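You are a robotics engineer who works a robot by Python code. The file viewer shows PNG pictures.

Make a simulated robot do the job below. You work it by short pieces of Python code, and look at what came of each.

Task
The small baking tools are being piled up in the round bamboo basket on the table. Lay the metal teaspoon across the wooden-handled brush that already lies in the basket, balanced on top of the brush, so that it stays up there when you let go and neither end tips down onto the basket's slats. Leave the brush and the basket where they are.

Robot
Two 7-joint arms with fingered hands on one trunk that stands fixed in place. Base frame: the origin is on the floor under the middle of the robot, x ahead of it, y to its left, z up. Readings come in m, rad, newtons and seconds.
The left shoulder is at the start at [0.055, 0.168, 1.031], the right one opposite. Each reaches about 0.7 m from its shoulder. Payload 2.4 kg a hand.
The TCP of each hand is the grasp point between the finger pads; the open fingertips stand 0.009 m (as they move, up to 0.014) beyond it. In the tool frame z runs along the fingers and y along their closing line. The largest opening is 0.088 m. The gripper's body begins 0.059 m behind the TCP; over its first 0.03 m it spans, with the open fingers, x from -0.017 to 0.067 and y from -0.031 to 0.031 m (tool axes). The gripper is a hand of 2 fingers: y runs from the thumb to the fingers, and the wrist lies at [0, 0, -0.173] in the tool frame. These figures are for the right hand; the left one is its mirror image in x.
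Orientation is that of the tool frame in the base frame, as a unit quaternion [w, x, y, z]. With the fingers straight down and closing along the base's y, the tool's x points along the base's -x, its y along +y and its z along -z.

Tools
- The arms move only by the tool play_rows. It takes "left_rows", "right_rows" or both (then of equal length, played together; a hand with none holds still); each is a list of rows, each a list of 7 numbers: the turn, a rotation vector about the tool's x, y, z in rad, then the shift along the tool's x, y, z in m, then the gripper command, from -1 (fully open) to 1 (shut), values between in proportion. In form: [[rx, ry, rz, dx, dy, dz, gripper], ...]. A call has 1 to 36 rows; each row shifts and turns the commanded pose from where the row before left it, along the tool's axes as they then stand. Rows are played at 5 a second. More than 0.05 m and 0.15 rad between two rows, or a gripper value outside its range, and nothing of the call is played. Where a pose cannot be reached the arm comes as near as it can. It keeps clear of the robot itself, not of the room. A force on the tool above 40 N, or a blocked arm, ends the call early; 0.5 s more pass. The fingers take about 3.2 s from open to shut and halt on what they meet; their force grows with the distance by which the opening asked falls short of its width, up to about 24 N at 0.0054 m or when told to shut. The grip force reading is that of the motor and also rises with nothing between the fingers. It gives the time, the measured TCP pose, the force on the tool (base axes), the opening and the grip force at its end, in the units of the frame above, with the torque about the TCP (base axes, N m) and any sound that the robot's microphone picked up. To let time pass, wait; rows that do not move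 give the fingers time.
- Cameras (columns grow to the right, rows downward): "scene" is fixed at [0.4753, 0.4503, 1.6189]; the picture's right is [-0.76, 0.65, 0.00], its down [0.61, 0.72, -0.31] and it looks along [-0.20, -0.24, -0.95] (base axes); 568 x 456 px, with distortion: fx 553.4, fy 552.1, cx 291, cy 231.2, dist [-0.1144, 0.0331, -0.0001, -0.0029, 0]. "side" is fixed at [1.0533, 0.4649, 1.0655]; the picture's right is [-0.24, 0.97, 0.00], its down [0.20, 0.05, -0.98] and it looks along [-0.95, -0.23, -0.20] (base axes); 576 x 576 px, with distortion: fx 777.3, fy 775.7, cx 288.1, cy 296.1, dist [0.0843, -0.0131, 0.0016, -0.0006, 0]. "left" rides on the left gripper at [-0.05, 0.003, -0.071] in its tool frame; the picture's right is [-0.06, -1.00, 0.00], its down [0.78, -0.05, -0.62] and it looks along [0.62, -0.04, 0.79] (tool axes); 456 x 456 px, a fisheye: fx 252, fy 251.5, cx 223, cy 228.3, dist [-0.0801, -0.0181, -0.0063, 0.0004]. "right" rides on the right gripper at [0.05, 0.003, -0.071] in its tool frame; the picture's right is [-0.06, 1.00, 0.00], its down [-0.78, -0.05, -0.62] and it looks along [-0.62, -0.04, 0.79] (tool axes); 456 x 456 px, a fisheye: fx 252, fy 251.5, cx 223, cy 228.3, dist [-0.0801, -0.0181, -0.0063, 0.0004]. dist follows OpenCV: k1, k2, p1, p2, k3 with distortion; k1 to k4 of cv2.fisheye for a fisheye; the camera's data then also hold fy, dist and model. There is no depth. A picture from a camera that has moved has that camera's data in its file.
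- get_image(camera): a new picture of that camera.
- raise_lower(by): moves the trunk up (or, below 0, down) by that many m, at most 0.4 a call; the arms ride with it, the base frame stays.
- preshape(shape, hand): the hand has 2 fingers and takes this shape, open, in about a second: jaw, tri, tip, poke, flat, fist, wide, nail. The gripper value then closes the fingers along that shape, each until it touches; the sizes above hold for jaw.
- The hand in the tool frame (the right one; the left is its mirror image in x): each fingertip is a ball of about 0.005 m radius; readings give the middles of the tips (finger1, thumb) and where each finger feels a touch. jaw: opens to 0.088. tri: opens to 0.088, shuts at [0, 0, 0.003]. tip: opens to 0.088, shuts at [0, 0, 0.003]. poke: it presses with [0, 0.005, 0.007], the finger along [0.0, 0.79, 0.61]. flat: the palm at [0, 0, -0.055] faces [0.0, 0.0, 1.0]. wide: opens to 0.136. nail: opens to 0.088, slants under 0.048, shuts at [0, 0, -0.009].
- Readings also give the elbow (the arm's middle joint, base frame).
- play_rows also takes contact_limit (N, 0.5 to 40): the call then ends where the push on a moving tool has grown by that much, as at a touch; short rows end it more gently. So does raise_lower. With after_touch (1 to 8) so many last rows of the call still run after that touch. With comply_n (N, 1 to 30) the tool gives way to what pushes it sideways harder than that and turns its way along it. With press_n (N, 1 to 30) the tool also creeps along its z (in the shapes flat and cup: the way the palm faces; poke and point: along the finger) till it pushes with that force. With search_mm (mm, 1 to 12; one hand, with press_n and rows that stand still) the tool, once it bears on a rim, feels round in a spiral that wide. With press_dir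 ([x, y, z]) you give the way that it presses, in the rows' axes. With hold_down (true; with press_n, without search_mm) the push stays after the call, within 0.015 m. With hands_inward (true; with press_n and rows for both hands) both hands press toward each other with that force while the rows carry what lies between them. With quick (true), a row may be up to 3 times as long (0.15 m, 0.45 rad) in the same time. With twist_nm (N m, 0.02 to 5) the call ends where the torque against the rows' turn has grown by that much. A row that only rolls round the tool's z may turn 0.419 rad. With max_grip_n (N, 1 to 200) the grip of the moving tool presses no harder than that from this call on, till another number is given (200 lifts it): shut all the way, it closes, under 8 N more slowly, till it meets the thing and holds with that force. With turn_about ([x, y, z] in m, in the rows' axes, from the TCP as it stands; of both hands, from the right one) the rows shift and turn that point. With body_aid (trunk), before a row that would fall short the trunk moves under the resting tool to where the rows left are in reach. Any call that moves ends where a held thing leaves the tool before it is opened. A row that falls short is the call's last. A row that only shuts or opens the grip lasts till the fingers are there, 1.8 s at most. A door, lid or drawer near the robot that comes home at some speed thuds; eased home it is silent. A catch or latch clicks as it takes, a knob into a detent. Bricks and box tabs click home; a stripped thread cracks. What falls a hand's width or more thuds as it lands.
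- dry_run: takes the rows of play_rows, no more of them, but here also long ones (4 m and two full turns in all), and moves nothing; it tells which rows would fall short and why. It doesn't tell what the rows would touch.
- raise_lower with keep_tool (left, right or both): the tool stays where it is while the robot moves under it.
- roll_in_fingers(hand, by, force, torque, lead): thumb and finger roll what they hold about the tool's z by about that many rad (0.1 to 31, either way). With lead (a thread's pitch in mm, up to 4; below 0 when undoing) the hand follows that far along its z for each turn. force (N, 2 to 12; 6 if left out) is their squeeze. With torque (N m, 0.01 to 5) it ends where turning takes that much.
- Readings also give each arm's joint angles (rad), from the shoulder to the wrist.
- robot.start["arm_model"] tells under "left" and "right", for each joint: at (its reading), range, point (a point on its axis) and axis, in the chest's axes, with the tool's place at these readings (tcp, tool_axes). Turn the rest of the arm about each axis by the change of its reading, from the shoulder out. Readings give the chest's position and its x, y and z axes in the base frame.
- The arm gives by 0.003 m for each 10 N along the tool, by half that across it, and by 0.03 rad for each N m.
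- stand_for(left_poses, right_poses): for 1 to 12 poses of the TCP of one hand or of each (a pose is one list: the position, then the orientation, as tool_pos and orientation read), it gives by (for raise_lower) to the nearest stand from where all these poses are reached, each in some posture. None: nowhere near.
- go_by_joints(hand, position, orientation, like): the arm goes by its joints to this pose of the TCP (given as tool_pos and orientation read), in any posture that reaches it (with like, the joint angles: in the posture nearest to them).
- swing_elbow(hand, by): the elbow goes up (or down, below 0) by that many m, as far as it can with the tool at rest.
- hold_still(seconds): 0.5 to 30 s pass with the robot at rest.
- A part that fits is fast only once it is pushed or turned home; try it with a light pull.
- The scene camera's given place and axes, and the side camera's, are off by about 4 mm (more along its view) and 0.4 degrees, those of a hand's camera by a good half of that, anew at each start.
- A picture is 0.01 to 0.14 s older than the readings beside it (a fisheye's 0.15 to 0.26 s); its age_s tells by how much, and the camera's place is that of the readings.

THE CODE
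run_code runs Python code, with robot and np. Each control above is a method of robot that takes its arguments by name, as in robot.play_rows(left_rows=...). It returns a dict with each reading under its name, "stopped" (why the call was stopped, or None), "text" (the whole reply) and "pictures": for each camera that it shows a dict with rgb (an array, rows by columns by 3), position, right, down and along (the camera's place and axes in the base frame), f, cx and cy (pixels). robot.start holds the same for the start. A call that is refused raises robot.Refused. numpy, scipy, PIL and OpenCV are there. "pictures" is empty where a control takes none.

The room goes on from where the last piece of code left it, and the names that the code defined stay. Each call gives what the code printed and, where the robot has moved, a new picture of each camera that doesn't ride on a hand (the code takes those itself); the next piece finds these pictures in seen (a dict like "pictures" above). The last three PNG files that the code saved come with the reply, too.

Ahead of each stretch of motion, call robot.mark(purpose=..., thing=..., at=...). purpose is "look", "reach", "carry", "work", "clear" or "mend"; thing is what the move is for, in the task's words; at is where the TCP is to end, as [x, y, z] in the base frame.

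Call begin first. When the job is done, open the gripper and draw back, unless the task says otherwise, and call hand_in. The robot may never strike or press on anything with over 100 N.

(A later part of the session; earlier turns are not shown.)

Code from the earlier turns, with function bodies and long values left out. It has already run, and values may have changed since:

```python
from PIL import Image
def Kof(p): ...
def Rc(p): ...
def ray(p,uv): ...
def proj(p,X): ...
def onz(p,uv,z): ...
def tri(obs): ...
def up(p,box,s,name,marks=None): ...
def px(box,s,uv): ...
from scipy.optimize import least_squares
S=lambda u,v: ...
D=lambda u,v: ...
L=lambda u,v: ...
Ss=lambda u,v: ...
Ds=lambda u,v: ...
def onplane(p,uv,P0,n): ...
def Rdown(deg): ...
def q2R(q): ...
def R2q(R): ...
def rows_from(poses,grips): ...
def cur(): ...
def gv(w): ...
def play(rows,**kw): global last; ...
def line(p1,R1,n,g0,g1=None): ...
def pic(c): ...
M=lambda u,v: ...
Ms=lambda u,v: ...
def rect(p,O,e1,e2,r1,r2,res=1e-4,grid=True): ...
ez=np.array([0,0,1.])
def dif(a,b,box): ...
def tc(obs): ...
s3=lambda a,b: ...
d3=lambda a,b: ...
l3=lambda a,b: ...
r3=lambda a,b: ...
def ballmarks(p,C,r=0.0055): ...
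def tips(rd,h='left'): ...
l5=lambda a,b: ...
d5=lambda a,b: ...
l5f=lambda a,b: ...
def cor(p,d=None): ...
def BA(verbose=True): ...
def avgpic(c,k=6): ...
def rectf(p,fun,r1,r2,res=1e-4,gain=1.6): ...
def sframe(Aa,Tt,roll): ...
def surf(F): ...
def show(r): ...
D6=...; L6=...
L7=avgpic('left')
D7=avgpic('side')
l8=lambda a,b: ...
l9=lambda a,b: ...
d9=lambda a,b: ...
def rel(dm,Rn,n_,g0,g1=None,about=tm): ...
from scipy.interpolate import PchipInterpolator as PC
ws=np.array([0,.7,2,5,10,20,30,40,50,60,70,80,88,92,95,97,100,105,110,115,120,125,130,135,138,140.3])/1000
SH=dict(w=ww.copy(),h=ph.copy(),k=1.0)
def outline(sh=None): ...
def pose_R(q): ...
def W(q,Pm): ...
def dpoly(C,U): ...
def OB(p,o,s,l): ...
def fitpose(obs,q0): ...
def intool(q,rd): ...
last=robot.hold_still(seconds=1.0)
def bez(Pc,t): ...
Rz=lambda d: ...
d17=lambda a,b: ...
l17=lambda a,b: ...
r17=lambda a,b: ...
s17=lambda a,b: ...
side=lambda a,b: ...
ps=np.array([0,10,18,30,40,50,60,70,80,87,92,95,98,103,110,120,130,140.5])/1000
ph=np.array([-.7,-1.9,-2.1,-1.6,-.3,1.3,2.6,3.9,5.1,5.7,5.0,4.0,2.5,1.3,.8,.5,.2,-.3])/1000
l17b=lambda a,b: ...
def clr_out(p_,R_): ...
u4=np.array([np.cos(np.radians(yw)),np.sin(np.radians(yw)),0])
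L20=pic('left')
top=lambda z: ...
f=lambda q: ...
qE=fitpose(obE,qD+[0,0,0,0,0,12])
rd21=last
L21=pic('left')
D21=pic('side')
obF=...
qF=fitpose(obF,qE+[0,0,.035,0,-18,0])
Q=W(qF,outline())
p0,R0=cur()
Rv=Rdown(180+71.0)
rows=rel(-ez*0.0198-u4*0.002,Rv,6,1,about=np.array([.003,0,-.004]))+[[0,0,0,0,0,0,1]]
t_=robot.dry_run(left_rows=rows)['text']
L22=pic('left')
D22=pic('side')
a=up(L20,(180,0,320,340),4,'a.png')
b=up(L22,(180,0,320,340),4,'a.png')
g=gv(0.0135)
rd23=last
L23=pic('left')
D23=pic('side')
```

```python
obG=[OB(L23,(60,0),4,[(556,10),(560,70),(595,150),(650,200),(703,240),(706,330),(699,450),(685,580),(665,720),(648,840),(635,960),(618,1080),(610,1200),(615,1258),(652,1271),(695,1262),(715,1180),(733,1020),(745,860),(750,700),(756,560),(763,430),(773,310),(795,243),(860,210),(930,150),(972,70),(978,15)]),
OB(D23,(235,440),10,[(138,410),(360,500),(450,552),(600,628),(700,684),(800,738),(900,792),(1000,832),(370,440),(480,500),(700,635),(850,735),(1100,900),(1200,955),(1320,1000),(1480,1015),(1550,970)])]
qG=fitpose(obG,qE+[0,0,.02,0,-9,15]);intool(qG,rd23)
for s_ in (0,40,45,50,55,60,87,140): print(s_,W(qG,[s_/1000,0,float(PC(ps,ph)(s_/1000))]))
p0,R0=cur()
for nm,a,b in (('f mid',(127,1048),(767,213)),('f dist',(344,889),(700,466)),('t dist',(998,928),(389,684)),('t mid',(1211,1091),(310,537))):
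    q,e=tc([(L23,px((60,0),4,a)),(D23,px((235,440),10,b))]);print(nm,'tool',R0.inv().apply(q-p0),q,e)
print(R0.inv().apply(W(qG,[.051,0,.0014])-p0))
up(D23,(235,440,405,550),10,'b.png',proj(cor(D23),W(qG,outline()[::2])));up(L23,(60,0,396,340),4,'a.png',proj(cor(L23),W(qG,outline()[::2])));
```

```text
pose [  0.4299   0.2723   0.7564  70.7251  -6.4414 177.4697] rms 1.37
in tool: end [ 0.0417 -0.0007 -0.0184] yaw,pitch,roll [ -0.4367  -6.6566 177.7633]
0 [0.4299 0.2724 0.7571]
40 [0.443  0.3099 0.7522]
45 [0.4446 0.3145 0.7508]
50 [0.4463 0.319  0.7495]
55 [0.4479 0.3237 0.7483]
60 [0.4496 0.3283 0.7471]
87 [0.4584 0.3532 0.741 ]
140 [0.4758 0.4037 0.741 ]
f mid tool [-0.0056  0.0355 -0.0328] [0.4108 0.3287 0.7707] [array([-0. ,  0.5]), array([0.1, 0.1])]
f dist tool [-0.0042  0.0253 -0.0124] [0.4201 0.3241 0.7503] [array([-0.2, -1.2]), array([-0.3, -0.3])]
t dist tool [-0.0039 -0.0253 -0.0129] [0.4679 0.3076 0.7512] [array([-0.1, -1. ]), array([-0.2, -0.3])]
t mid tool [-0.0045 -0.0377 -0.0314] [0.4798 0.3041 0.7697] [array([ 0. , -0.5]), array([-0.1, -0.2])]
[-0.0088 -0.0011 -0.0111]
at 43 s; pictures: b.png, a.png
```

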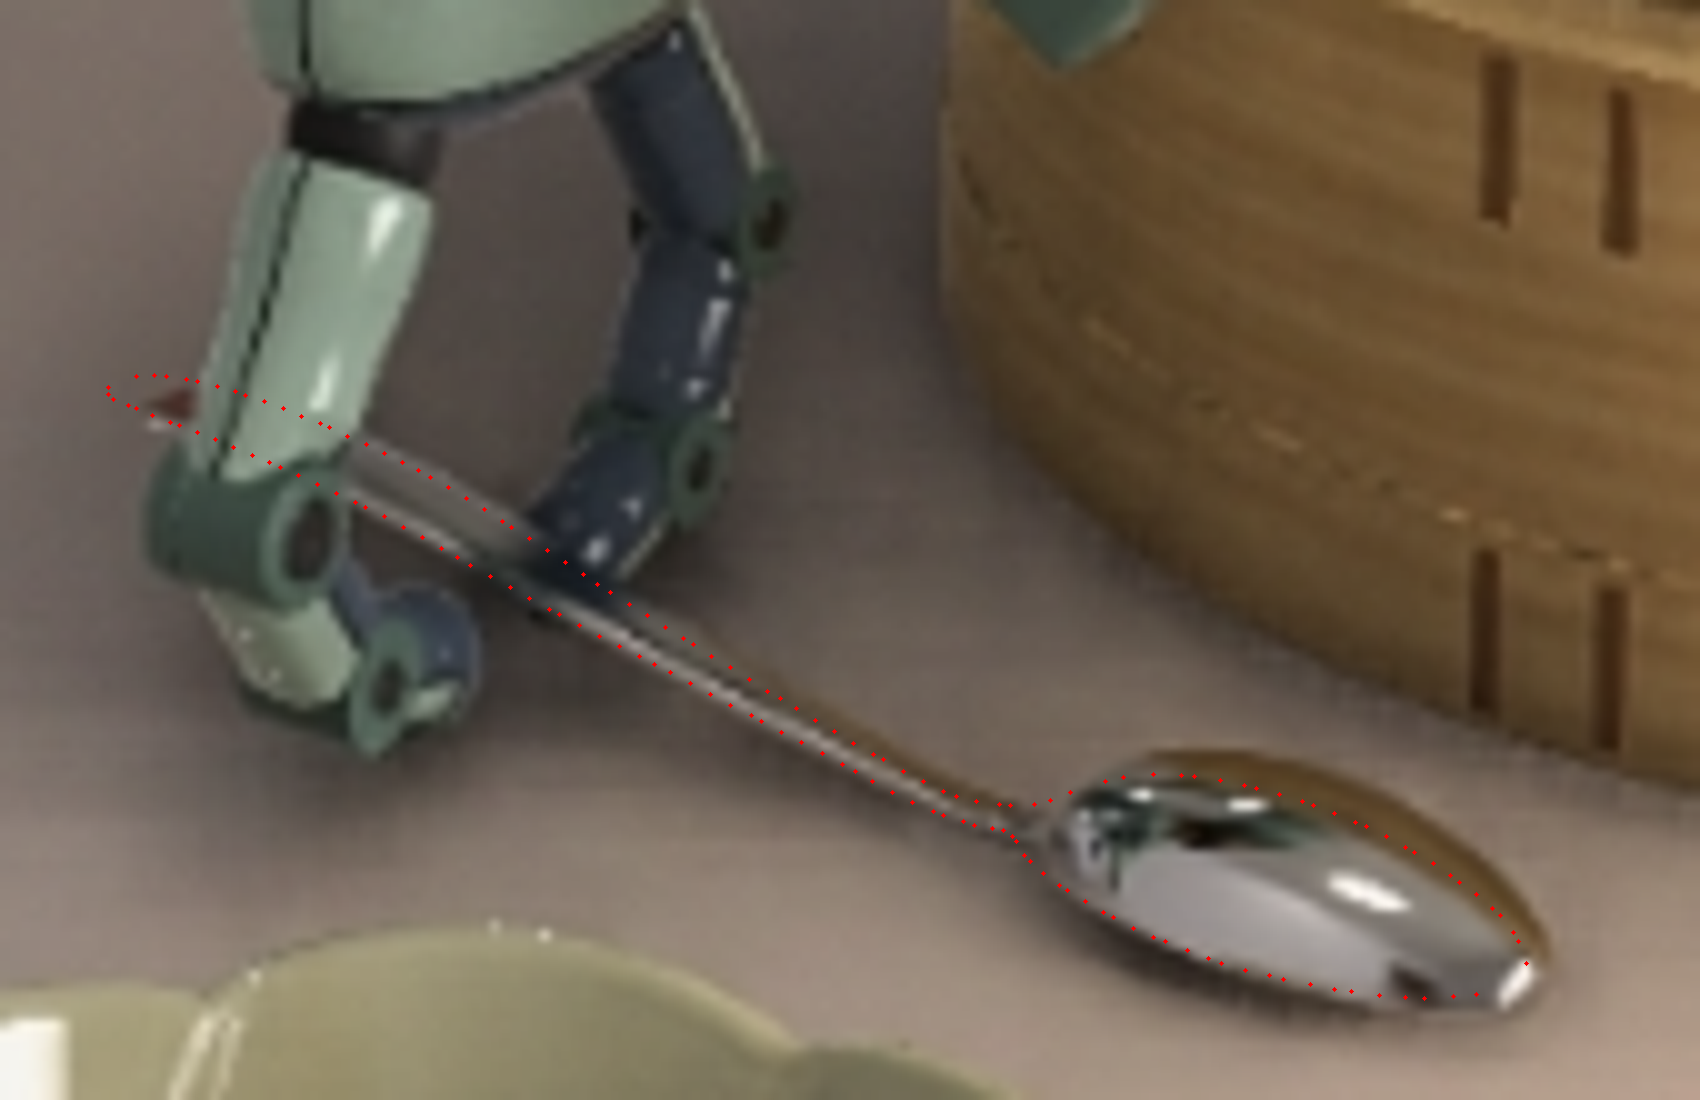

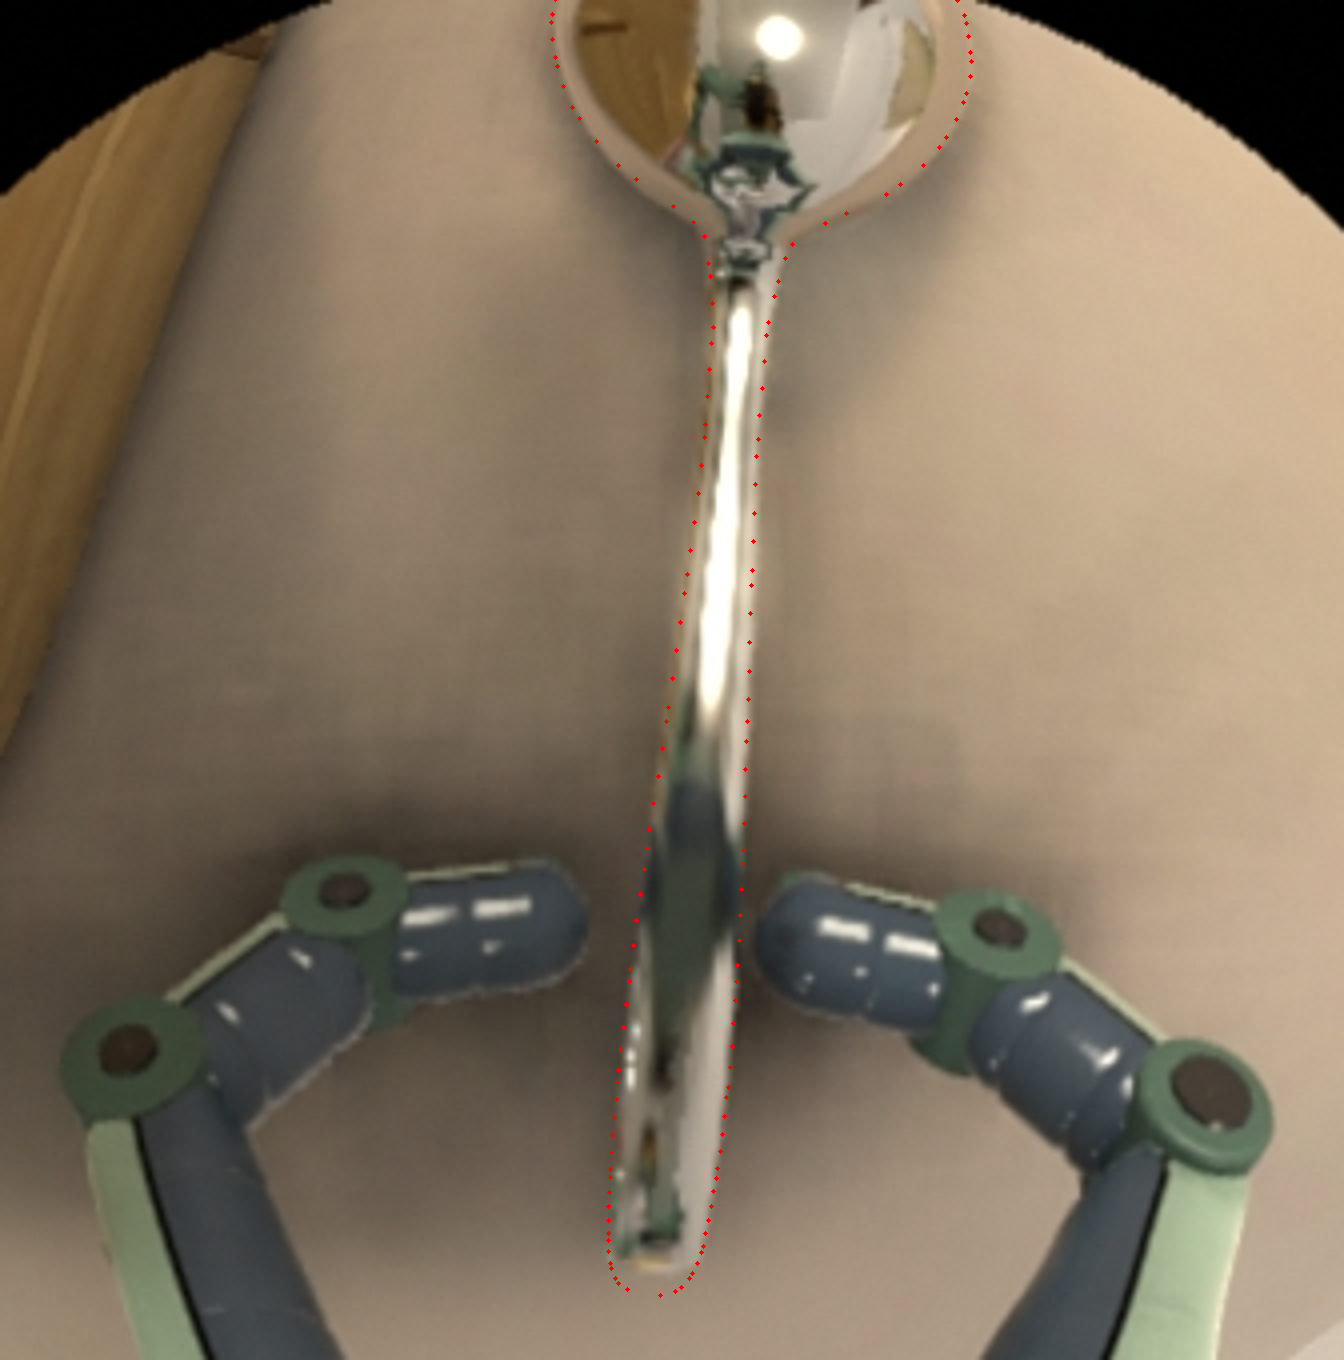

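```python
hN=avgpic('left',6);sN=avgpic('side',8);cN=avgpic('scene',8)
up(hN,(60,0,396,340),4,'a.png');up(sN,(235,440,405,543),10,'b.png');up(cN,(150,150,500,456),4,'c.png')
print(tips(last))
print(SH, ps, ws)
```

```text
[[0.4315 0.3158 0.7454]
 [0.4541 0.3081 0.7467]]
{'w': array([0.0012, 0.0023, 0.0032, 0.004 , 0.0045, 0.0047, 0.0045, 0.0041, 0.0035, 0.0028, 0.0022, 0.0018, 0.0018, 0.0023, 0.0029, 0.005 , 0.0087, 0.012 , 0.0136,
       0.0143, 0.0142, 0.0132, 0.0114, 0.0087, 0.006 , 0.0028]), 'h': array([-0.0007, -0.0019, -0.0021, -0.0016, -0.0003,  0.0013,  0.0026,  0.0039,  0.0051,  0.0057,  0.005 ,  0.004 ,  0.0025,  0.0013,  0.0008,  0.0005,  0.0002,
       -0.0003]), 'k': 1.0} [0.     0.01   0.018  0.03   0.04   0.05   0.06   0.07   0.08   0.087  0.092  0.095  0.098  0.103  0.11   0.12   0.13   0.1405] [0.     0.0007 0.002  0.005  0.01   0.02   0.03   0.04   0.05   0.06   0.07   0.08   0.088  0.092  0.095  0.097  0.1    0.105  0.11   0.115  0.12   0.125
 0.13   0.135  0.138  0.1403]
at 43 s; pictures: a.png, b.png, c.png
```

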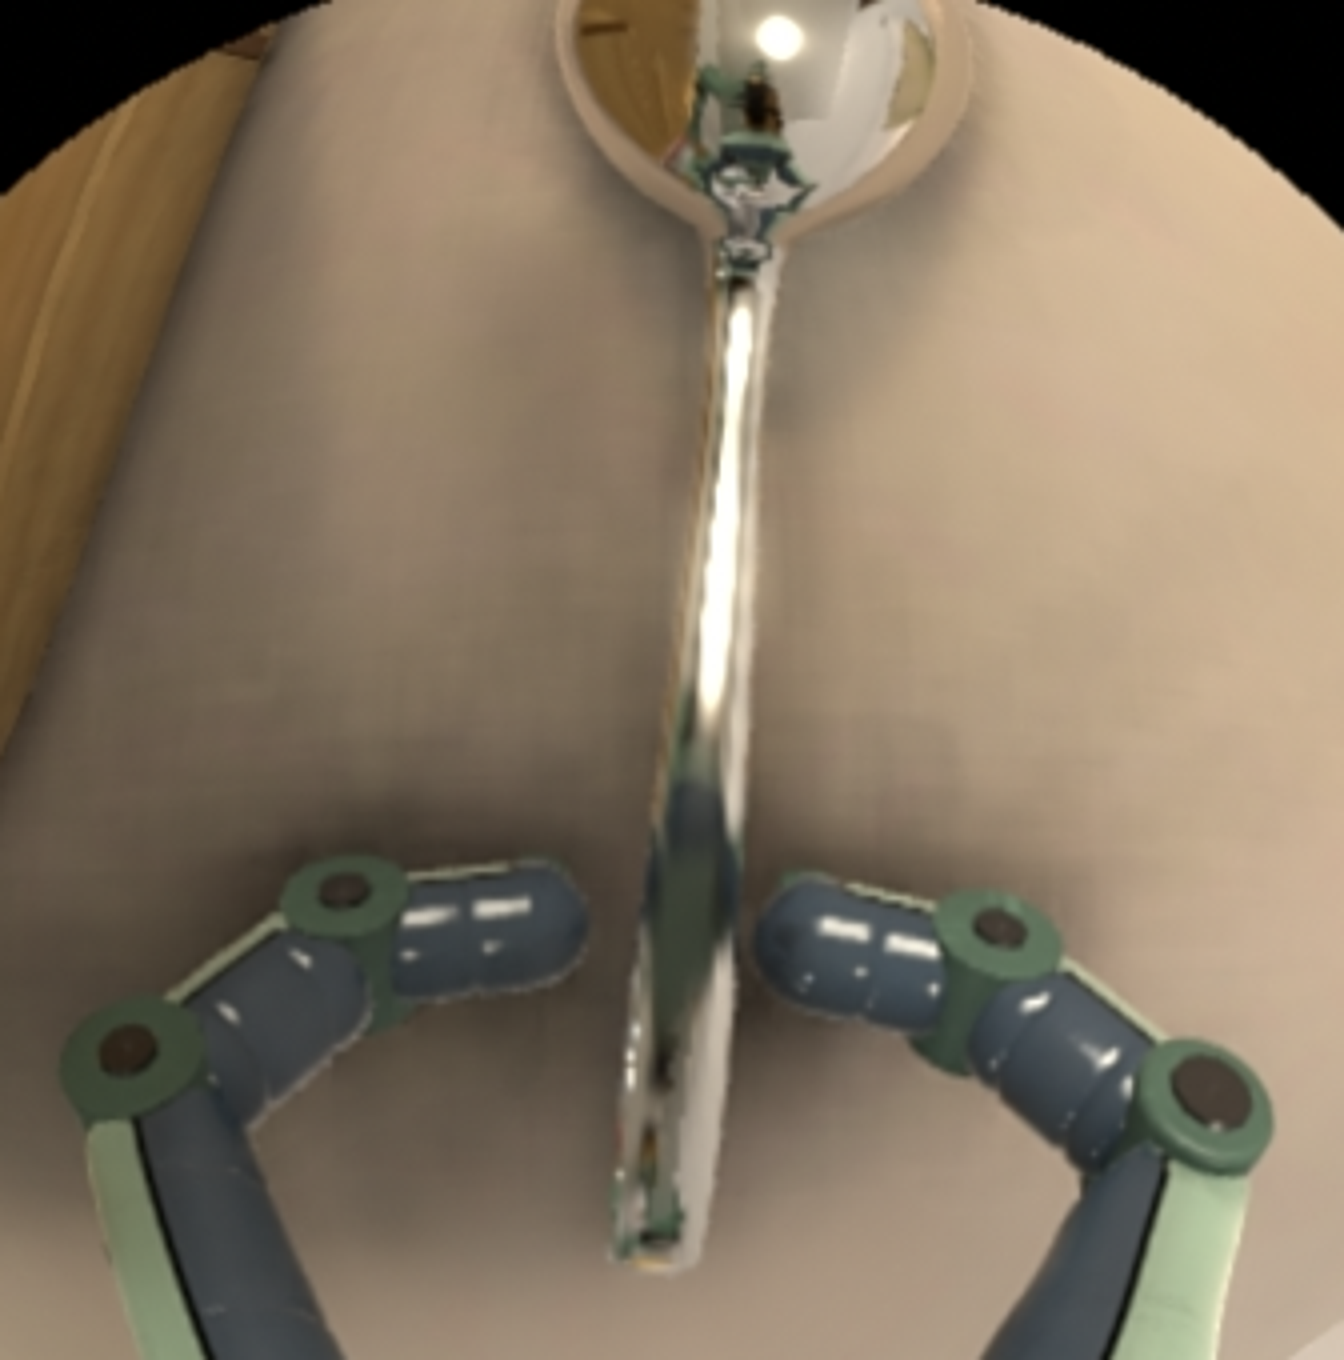

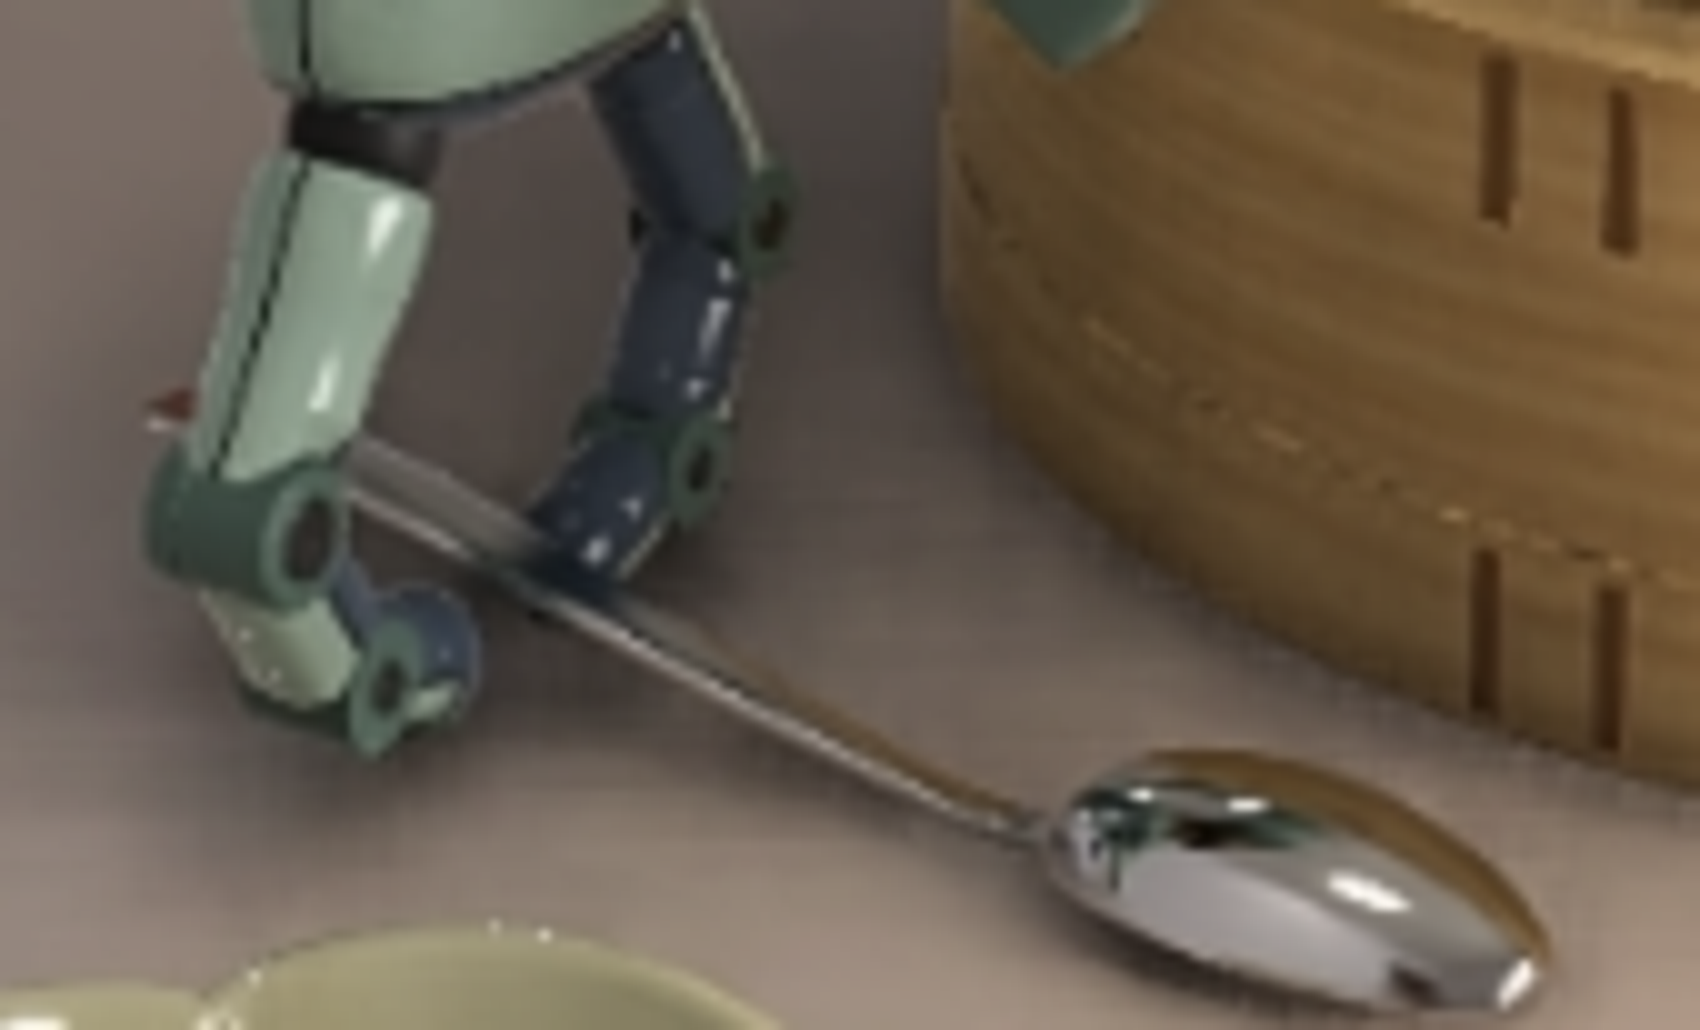

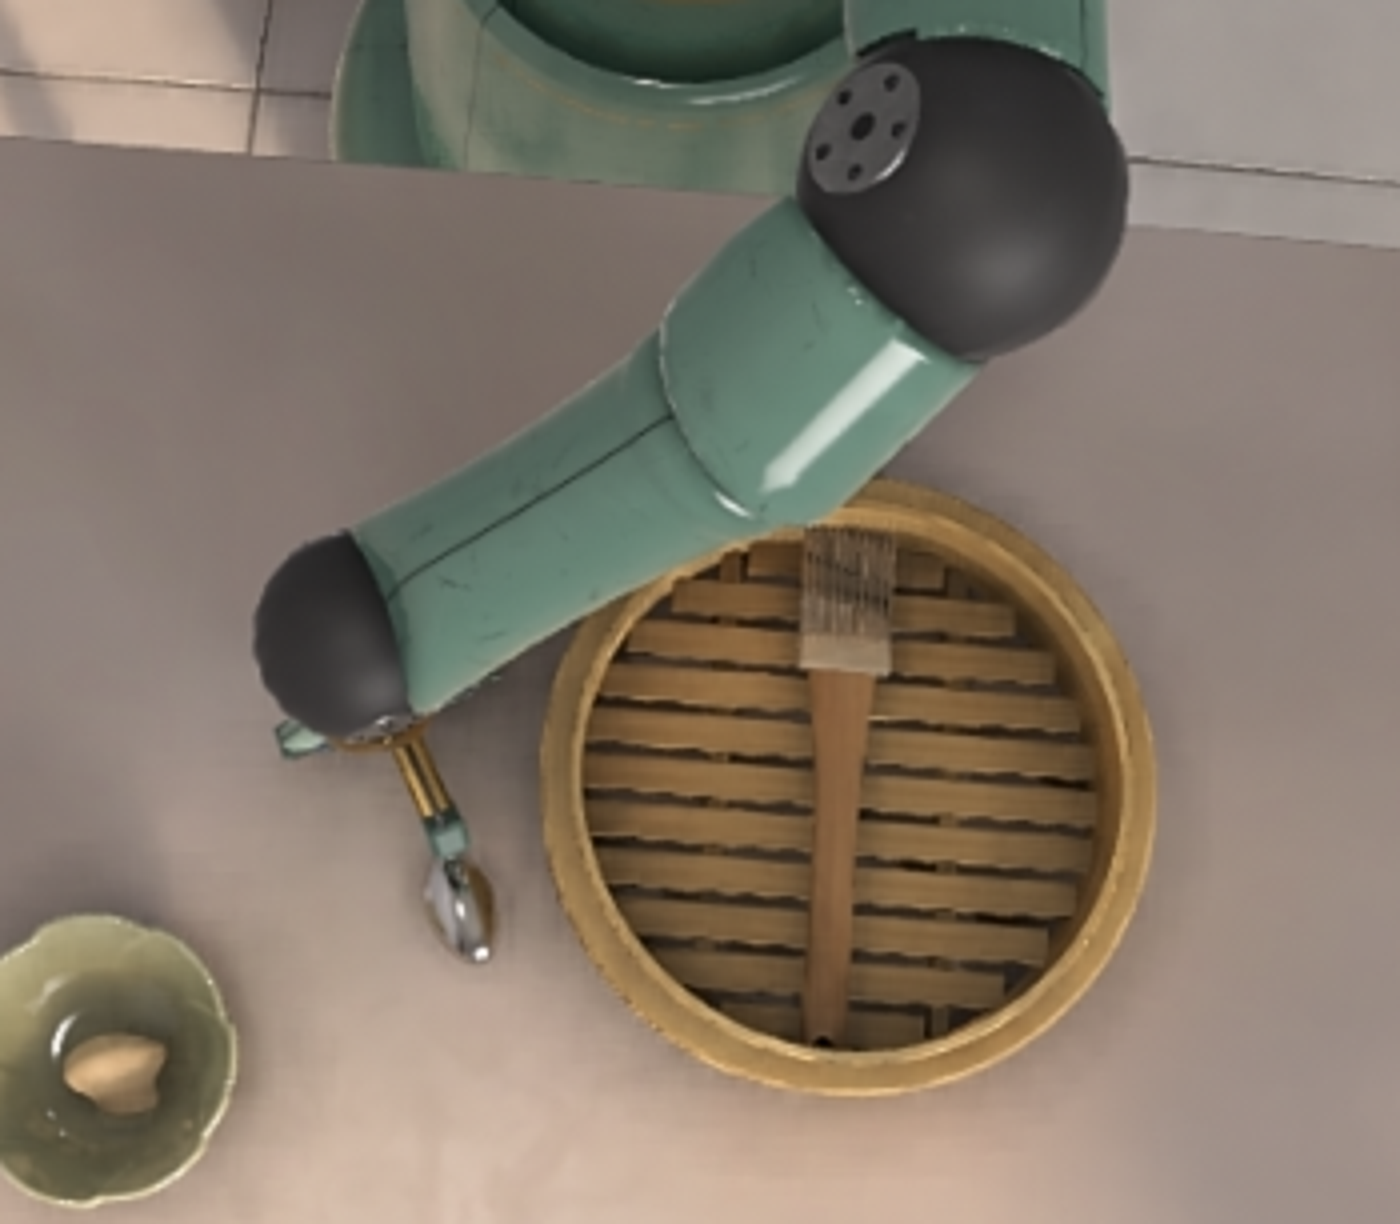

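```python
def two(pa,pb,box,s,name):
    a=up(pa,box,s,name);b=up(pb,box,s,name);Image.fromarray(np.hstack([a,b])).save(name)
two(L6,L7,(60,40,396,400),3,'a.png');two(D6,D7,(260,430,400,543),7,'b.png');two(L20,L21,(60,0,396,360),3,'c.png')
```

```text
at 43 s; pictures: b.png
```

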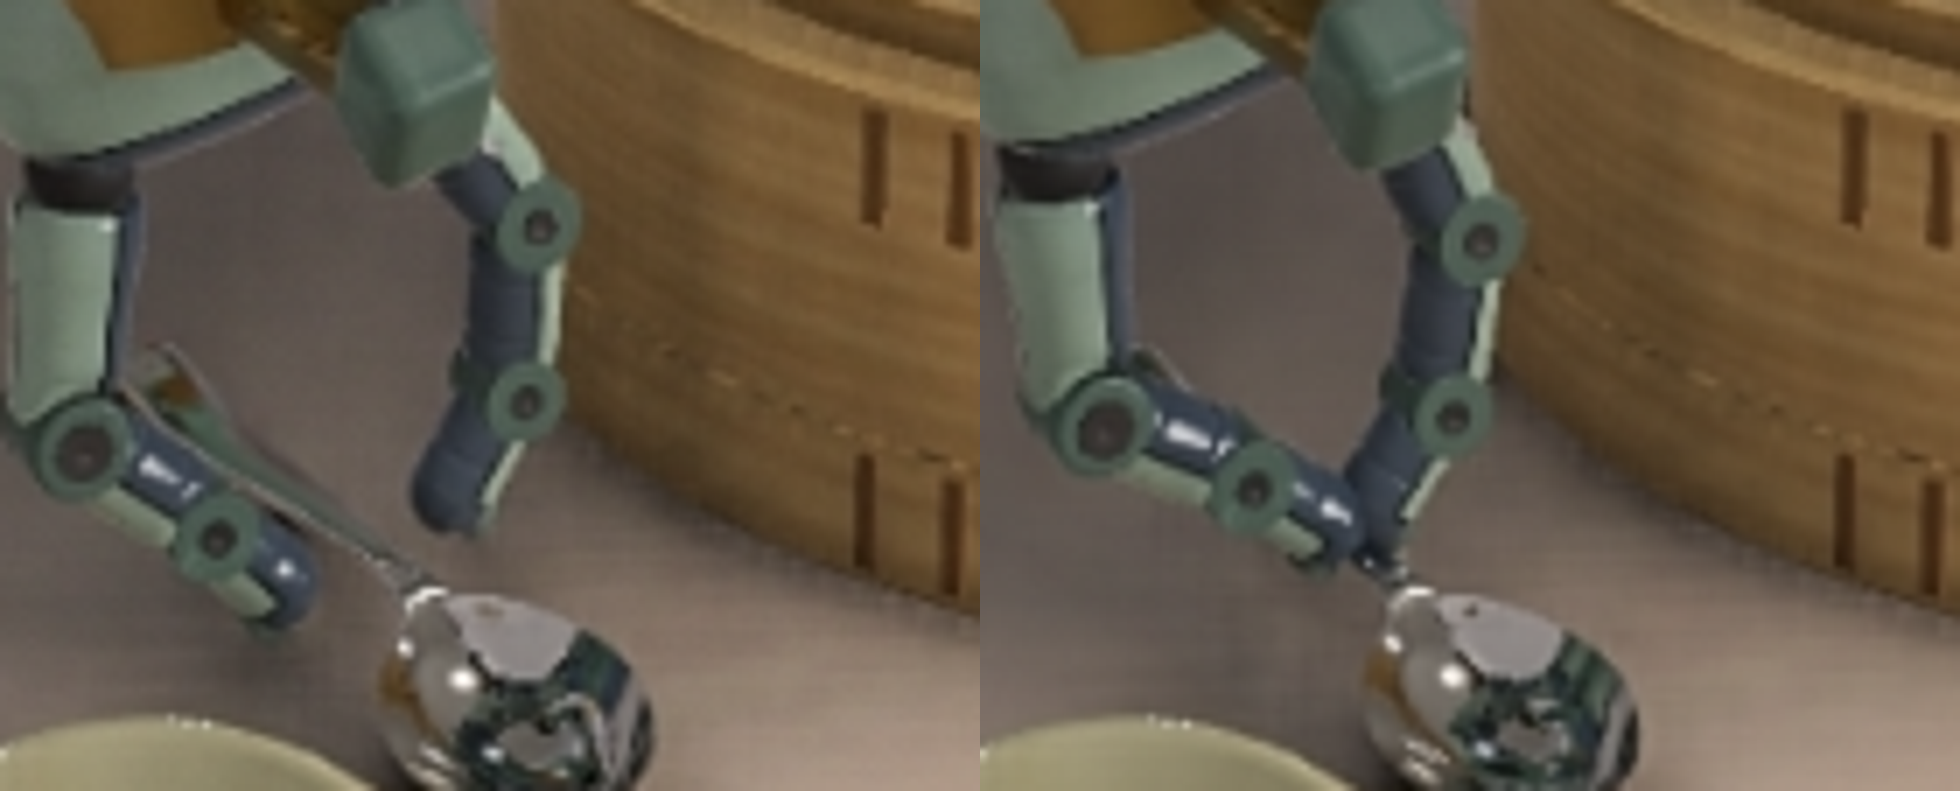

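```python
oh=OB(hN,(60,0),4,[(614,1250),(621,1100),(636,950),(655,790),(675,640),(692,480),(706,330),(708,245),(650,197),(590,130),(558,50),(700,1255),(722,1120),(740,950),(750,780),(757,620),(763,470),(776,330),(788,248),(860,213),(935,150),(972,70),(655,1274)])
os_=OB(sN,(235,440),10,[(148,418),(185,392),(370,440),(450,480),(360,500),(450,550),(600,632),(750,722),(900,795),(700,628),(850,725),(1000,808),(1000,843),(1100,765),(1200,748),(1350,775),(1480,860),(1550,950),(1520,1008),(1400,1008),(1250,975),(1120,910)])
qH=fitpose([oh,os_],qG)
intool(qH,last)
up(hN,(60,0,396,340),4,'a.png',proj(cor(hN),W(qH,outline())));up(sN,(235,440,405,543),10,'b.png',np.vstack([proj(cor(sN),W(qH,outline())),proj(cor(sN),tips(last))]))
p0,R0=cur()
for s in [.04,.045,.05,.055,.06,.065]:
    w=W(qH,np.array([s,0,float(PC(ps,SH['h'])(s))]));print(s,w,R0.inv().apply(w-p0))
```

```text
pose [  0.43     0.2723   0.7558  70.6673  -5.5074 183.0107] rms 1.45
in tool: end [ 0.0416 -0.0008 -0.0179] yaw,pitch,roll [  -0.4993   -5.7229 -176.6965]
0.04 [0.4432 0.3099 0.7523] [ 0.0018 -0.0011 -0.0142]
0.045 [0.4448 0.3145 0.751 ] [-0.0031 -0.0011 -0.0129]
0.05 [0.4464 0.3192 0.7497] [-0.008  -0.0011 -0.0116]
0.055 [0.448  0.3238 0.7486] [-0.0129 -0.0011 -0.0104]
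0.06 [0.4496 0.3285 0.7475] [-0.0178 -0.0012 -0.0093]
0.065 [0.4512 0.3331 0.7463] [-0.0227 -0.0012 -0.0082]
at 43 s; pictures: a.png, b.png
```

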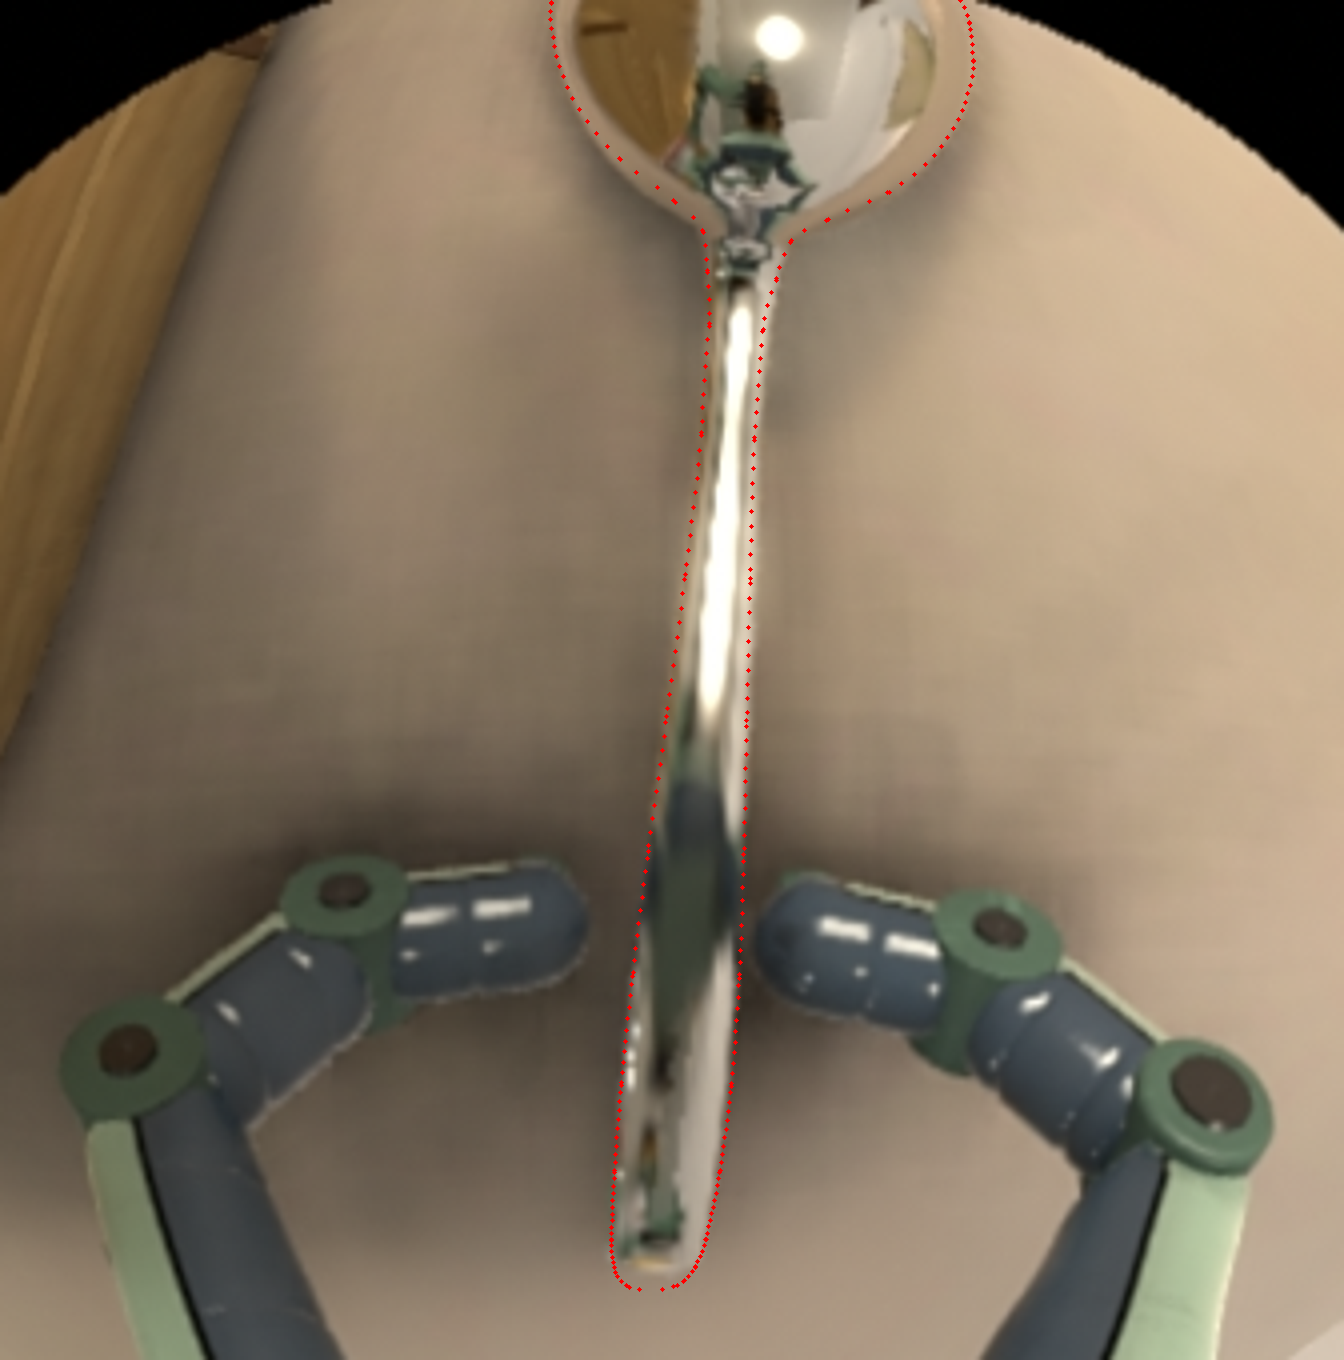

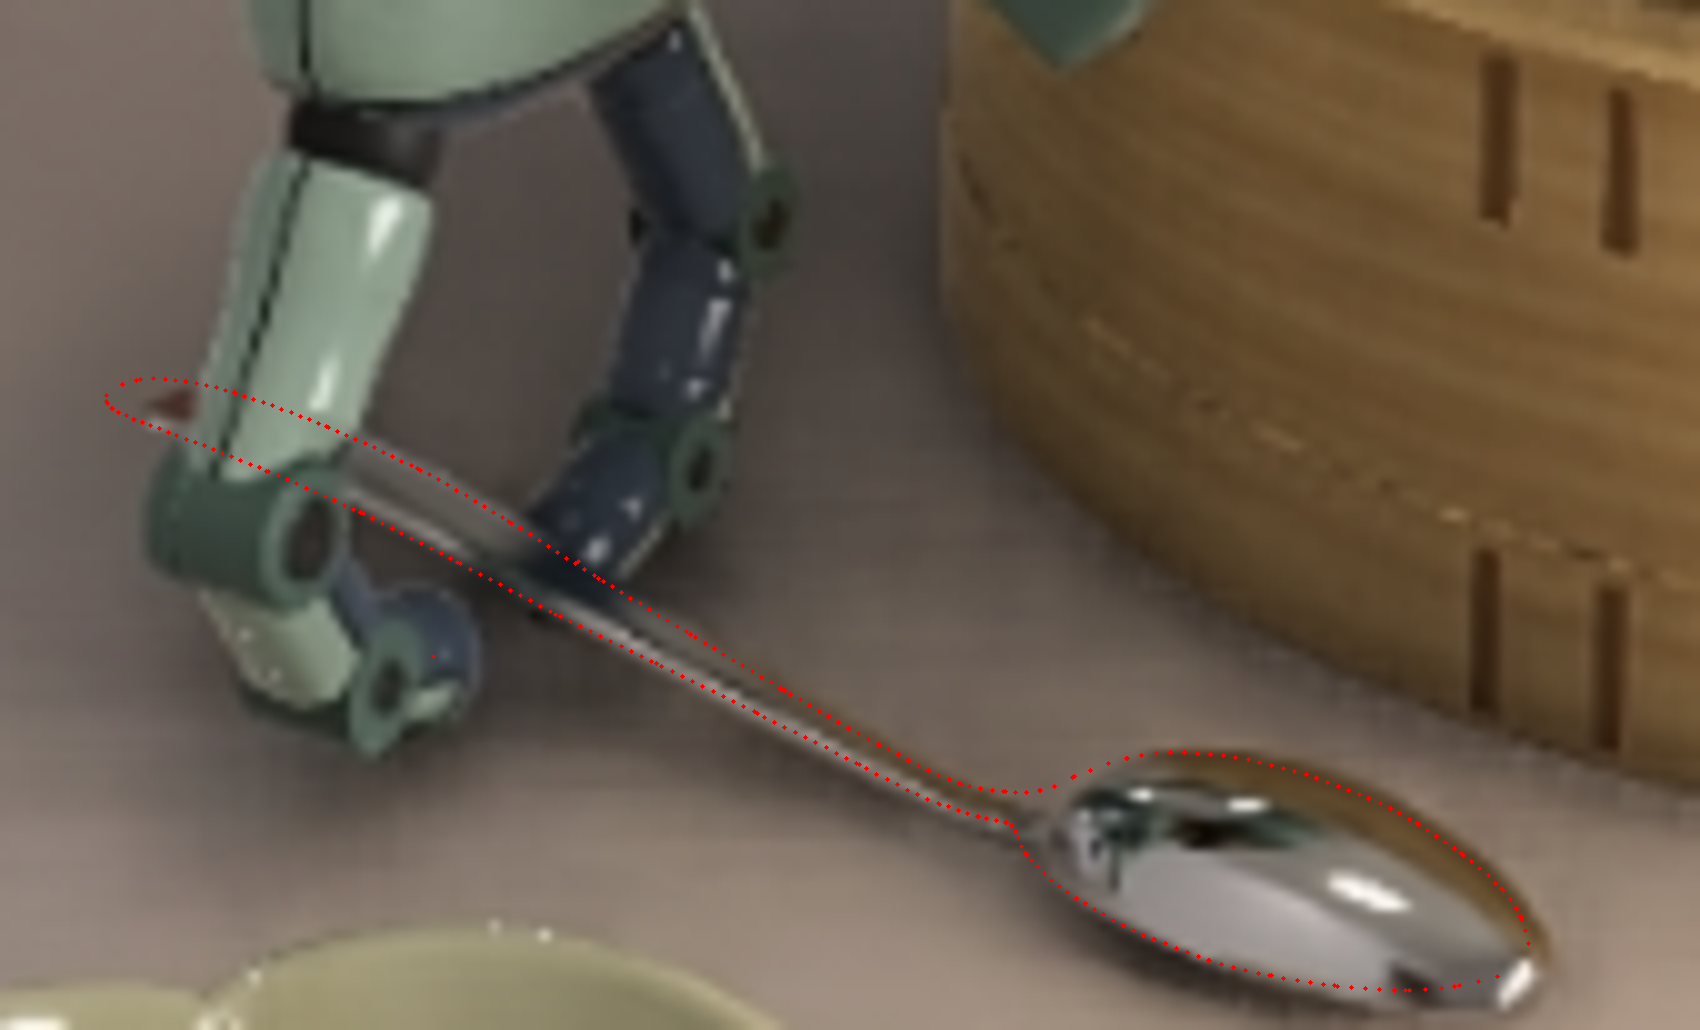

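```python
os_=OB(sN,(235,440),10,[(143,415),(185,392),(370,440),(450,480),(360,503),(450,553),(600,634),(750,724),(900,797),(700,628),(850,725),(1000,808),(1000,843),(1548,965),(1520,1006),(1400,1006),(1250,973),(1120,908)])
def fit2(oh,os_,q0,roll0=180,wr=0.2):
    Om=outline();ch=cor(oh[0]);cs=cor(os_[0])
    def f(v):
        c=dict(ch);c['position']=ch['position']+v[6:9]
        return np.r_[dpoly(proj(c,W(v[:6],Om)),oh[1])/1.0,dpoly(proj(cs,W(v[:6],Om)),os_[1])/0.4,v[6:9]/0.001,(v[5]-roll0)*wr]
    r=least_squares(f,np.r_[q0,0,0,0],x_scale=[1e-3]*3+[1]*3+[1e-3]*3,loss='soft_l1');print(r.x,np.sqrt(np.mean(r.fun**2)).round(2));return r.x[:6],r.x[6:]
qH,dH=fit2(oh,os_,qG)
ch=cor(hN);ch['position']=ch['position']+dH
up(hN,(60,0,396,340),4,'a.png',np.vstack([proj(ch,W(qH,outline())),proj(ch,tips(last)+dH)]));up(sN,(235,440,405,543),10,'b.png',np.vstack([proj(cor(sN),W(qH,outline())),proj(cor(sN),tips(last)+dH)]))
for s in [.04,.045,.05,.055,.06,.065,.087,.14]:
    w=W(qH,np.array([s,0,float(PC(ps,SH['h'])(s))]));print(s,w,R0.inv().apply(w-p0-dH))
```

```text
[  0.4293   0.2745   0.7552  70.7598  -6.3312 177.8768  -0.0008   0.0025   0.0008] 1.3
0.04 [0.4424 0.3121 0.7511] [ 0.0021 -0.0012 -0.0122]
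0.045 [0.4441 0.3167 0.7497] [-0.0028 -0.0013 -0.0109]
0.05 [0.4457 0.3213 0.7484] [-0.0077 -0.0014 -0.0095]
0.055 [0.4473 0.3259 0.7472] [-0.0126 -0.0014 -0.0083]
0.06 [0.449  0.3305 0.746 ] [-0.0175 -0.0015 -0.0071]
0.065 [0.4506 0.3351 0.7448] [-0.0224 -0.0015 -0.0058]
0.087 [0.4578 0.3555 0.7399] [-0.0439 -0.0017 -0.0009]
0.14 [0.4752 0.4059 0.74  ] [-0.0973 -0.0019 -0.0008]
at 43 s; pictures: a.png, b.png
```

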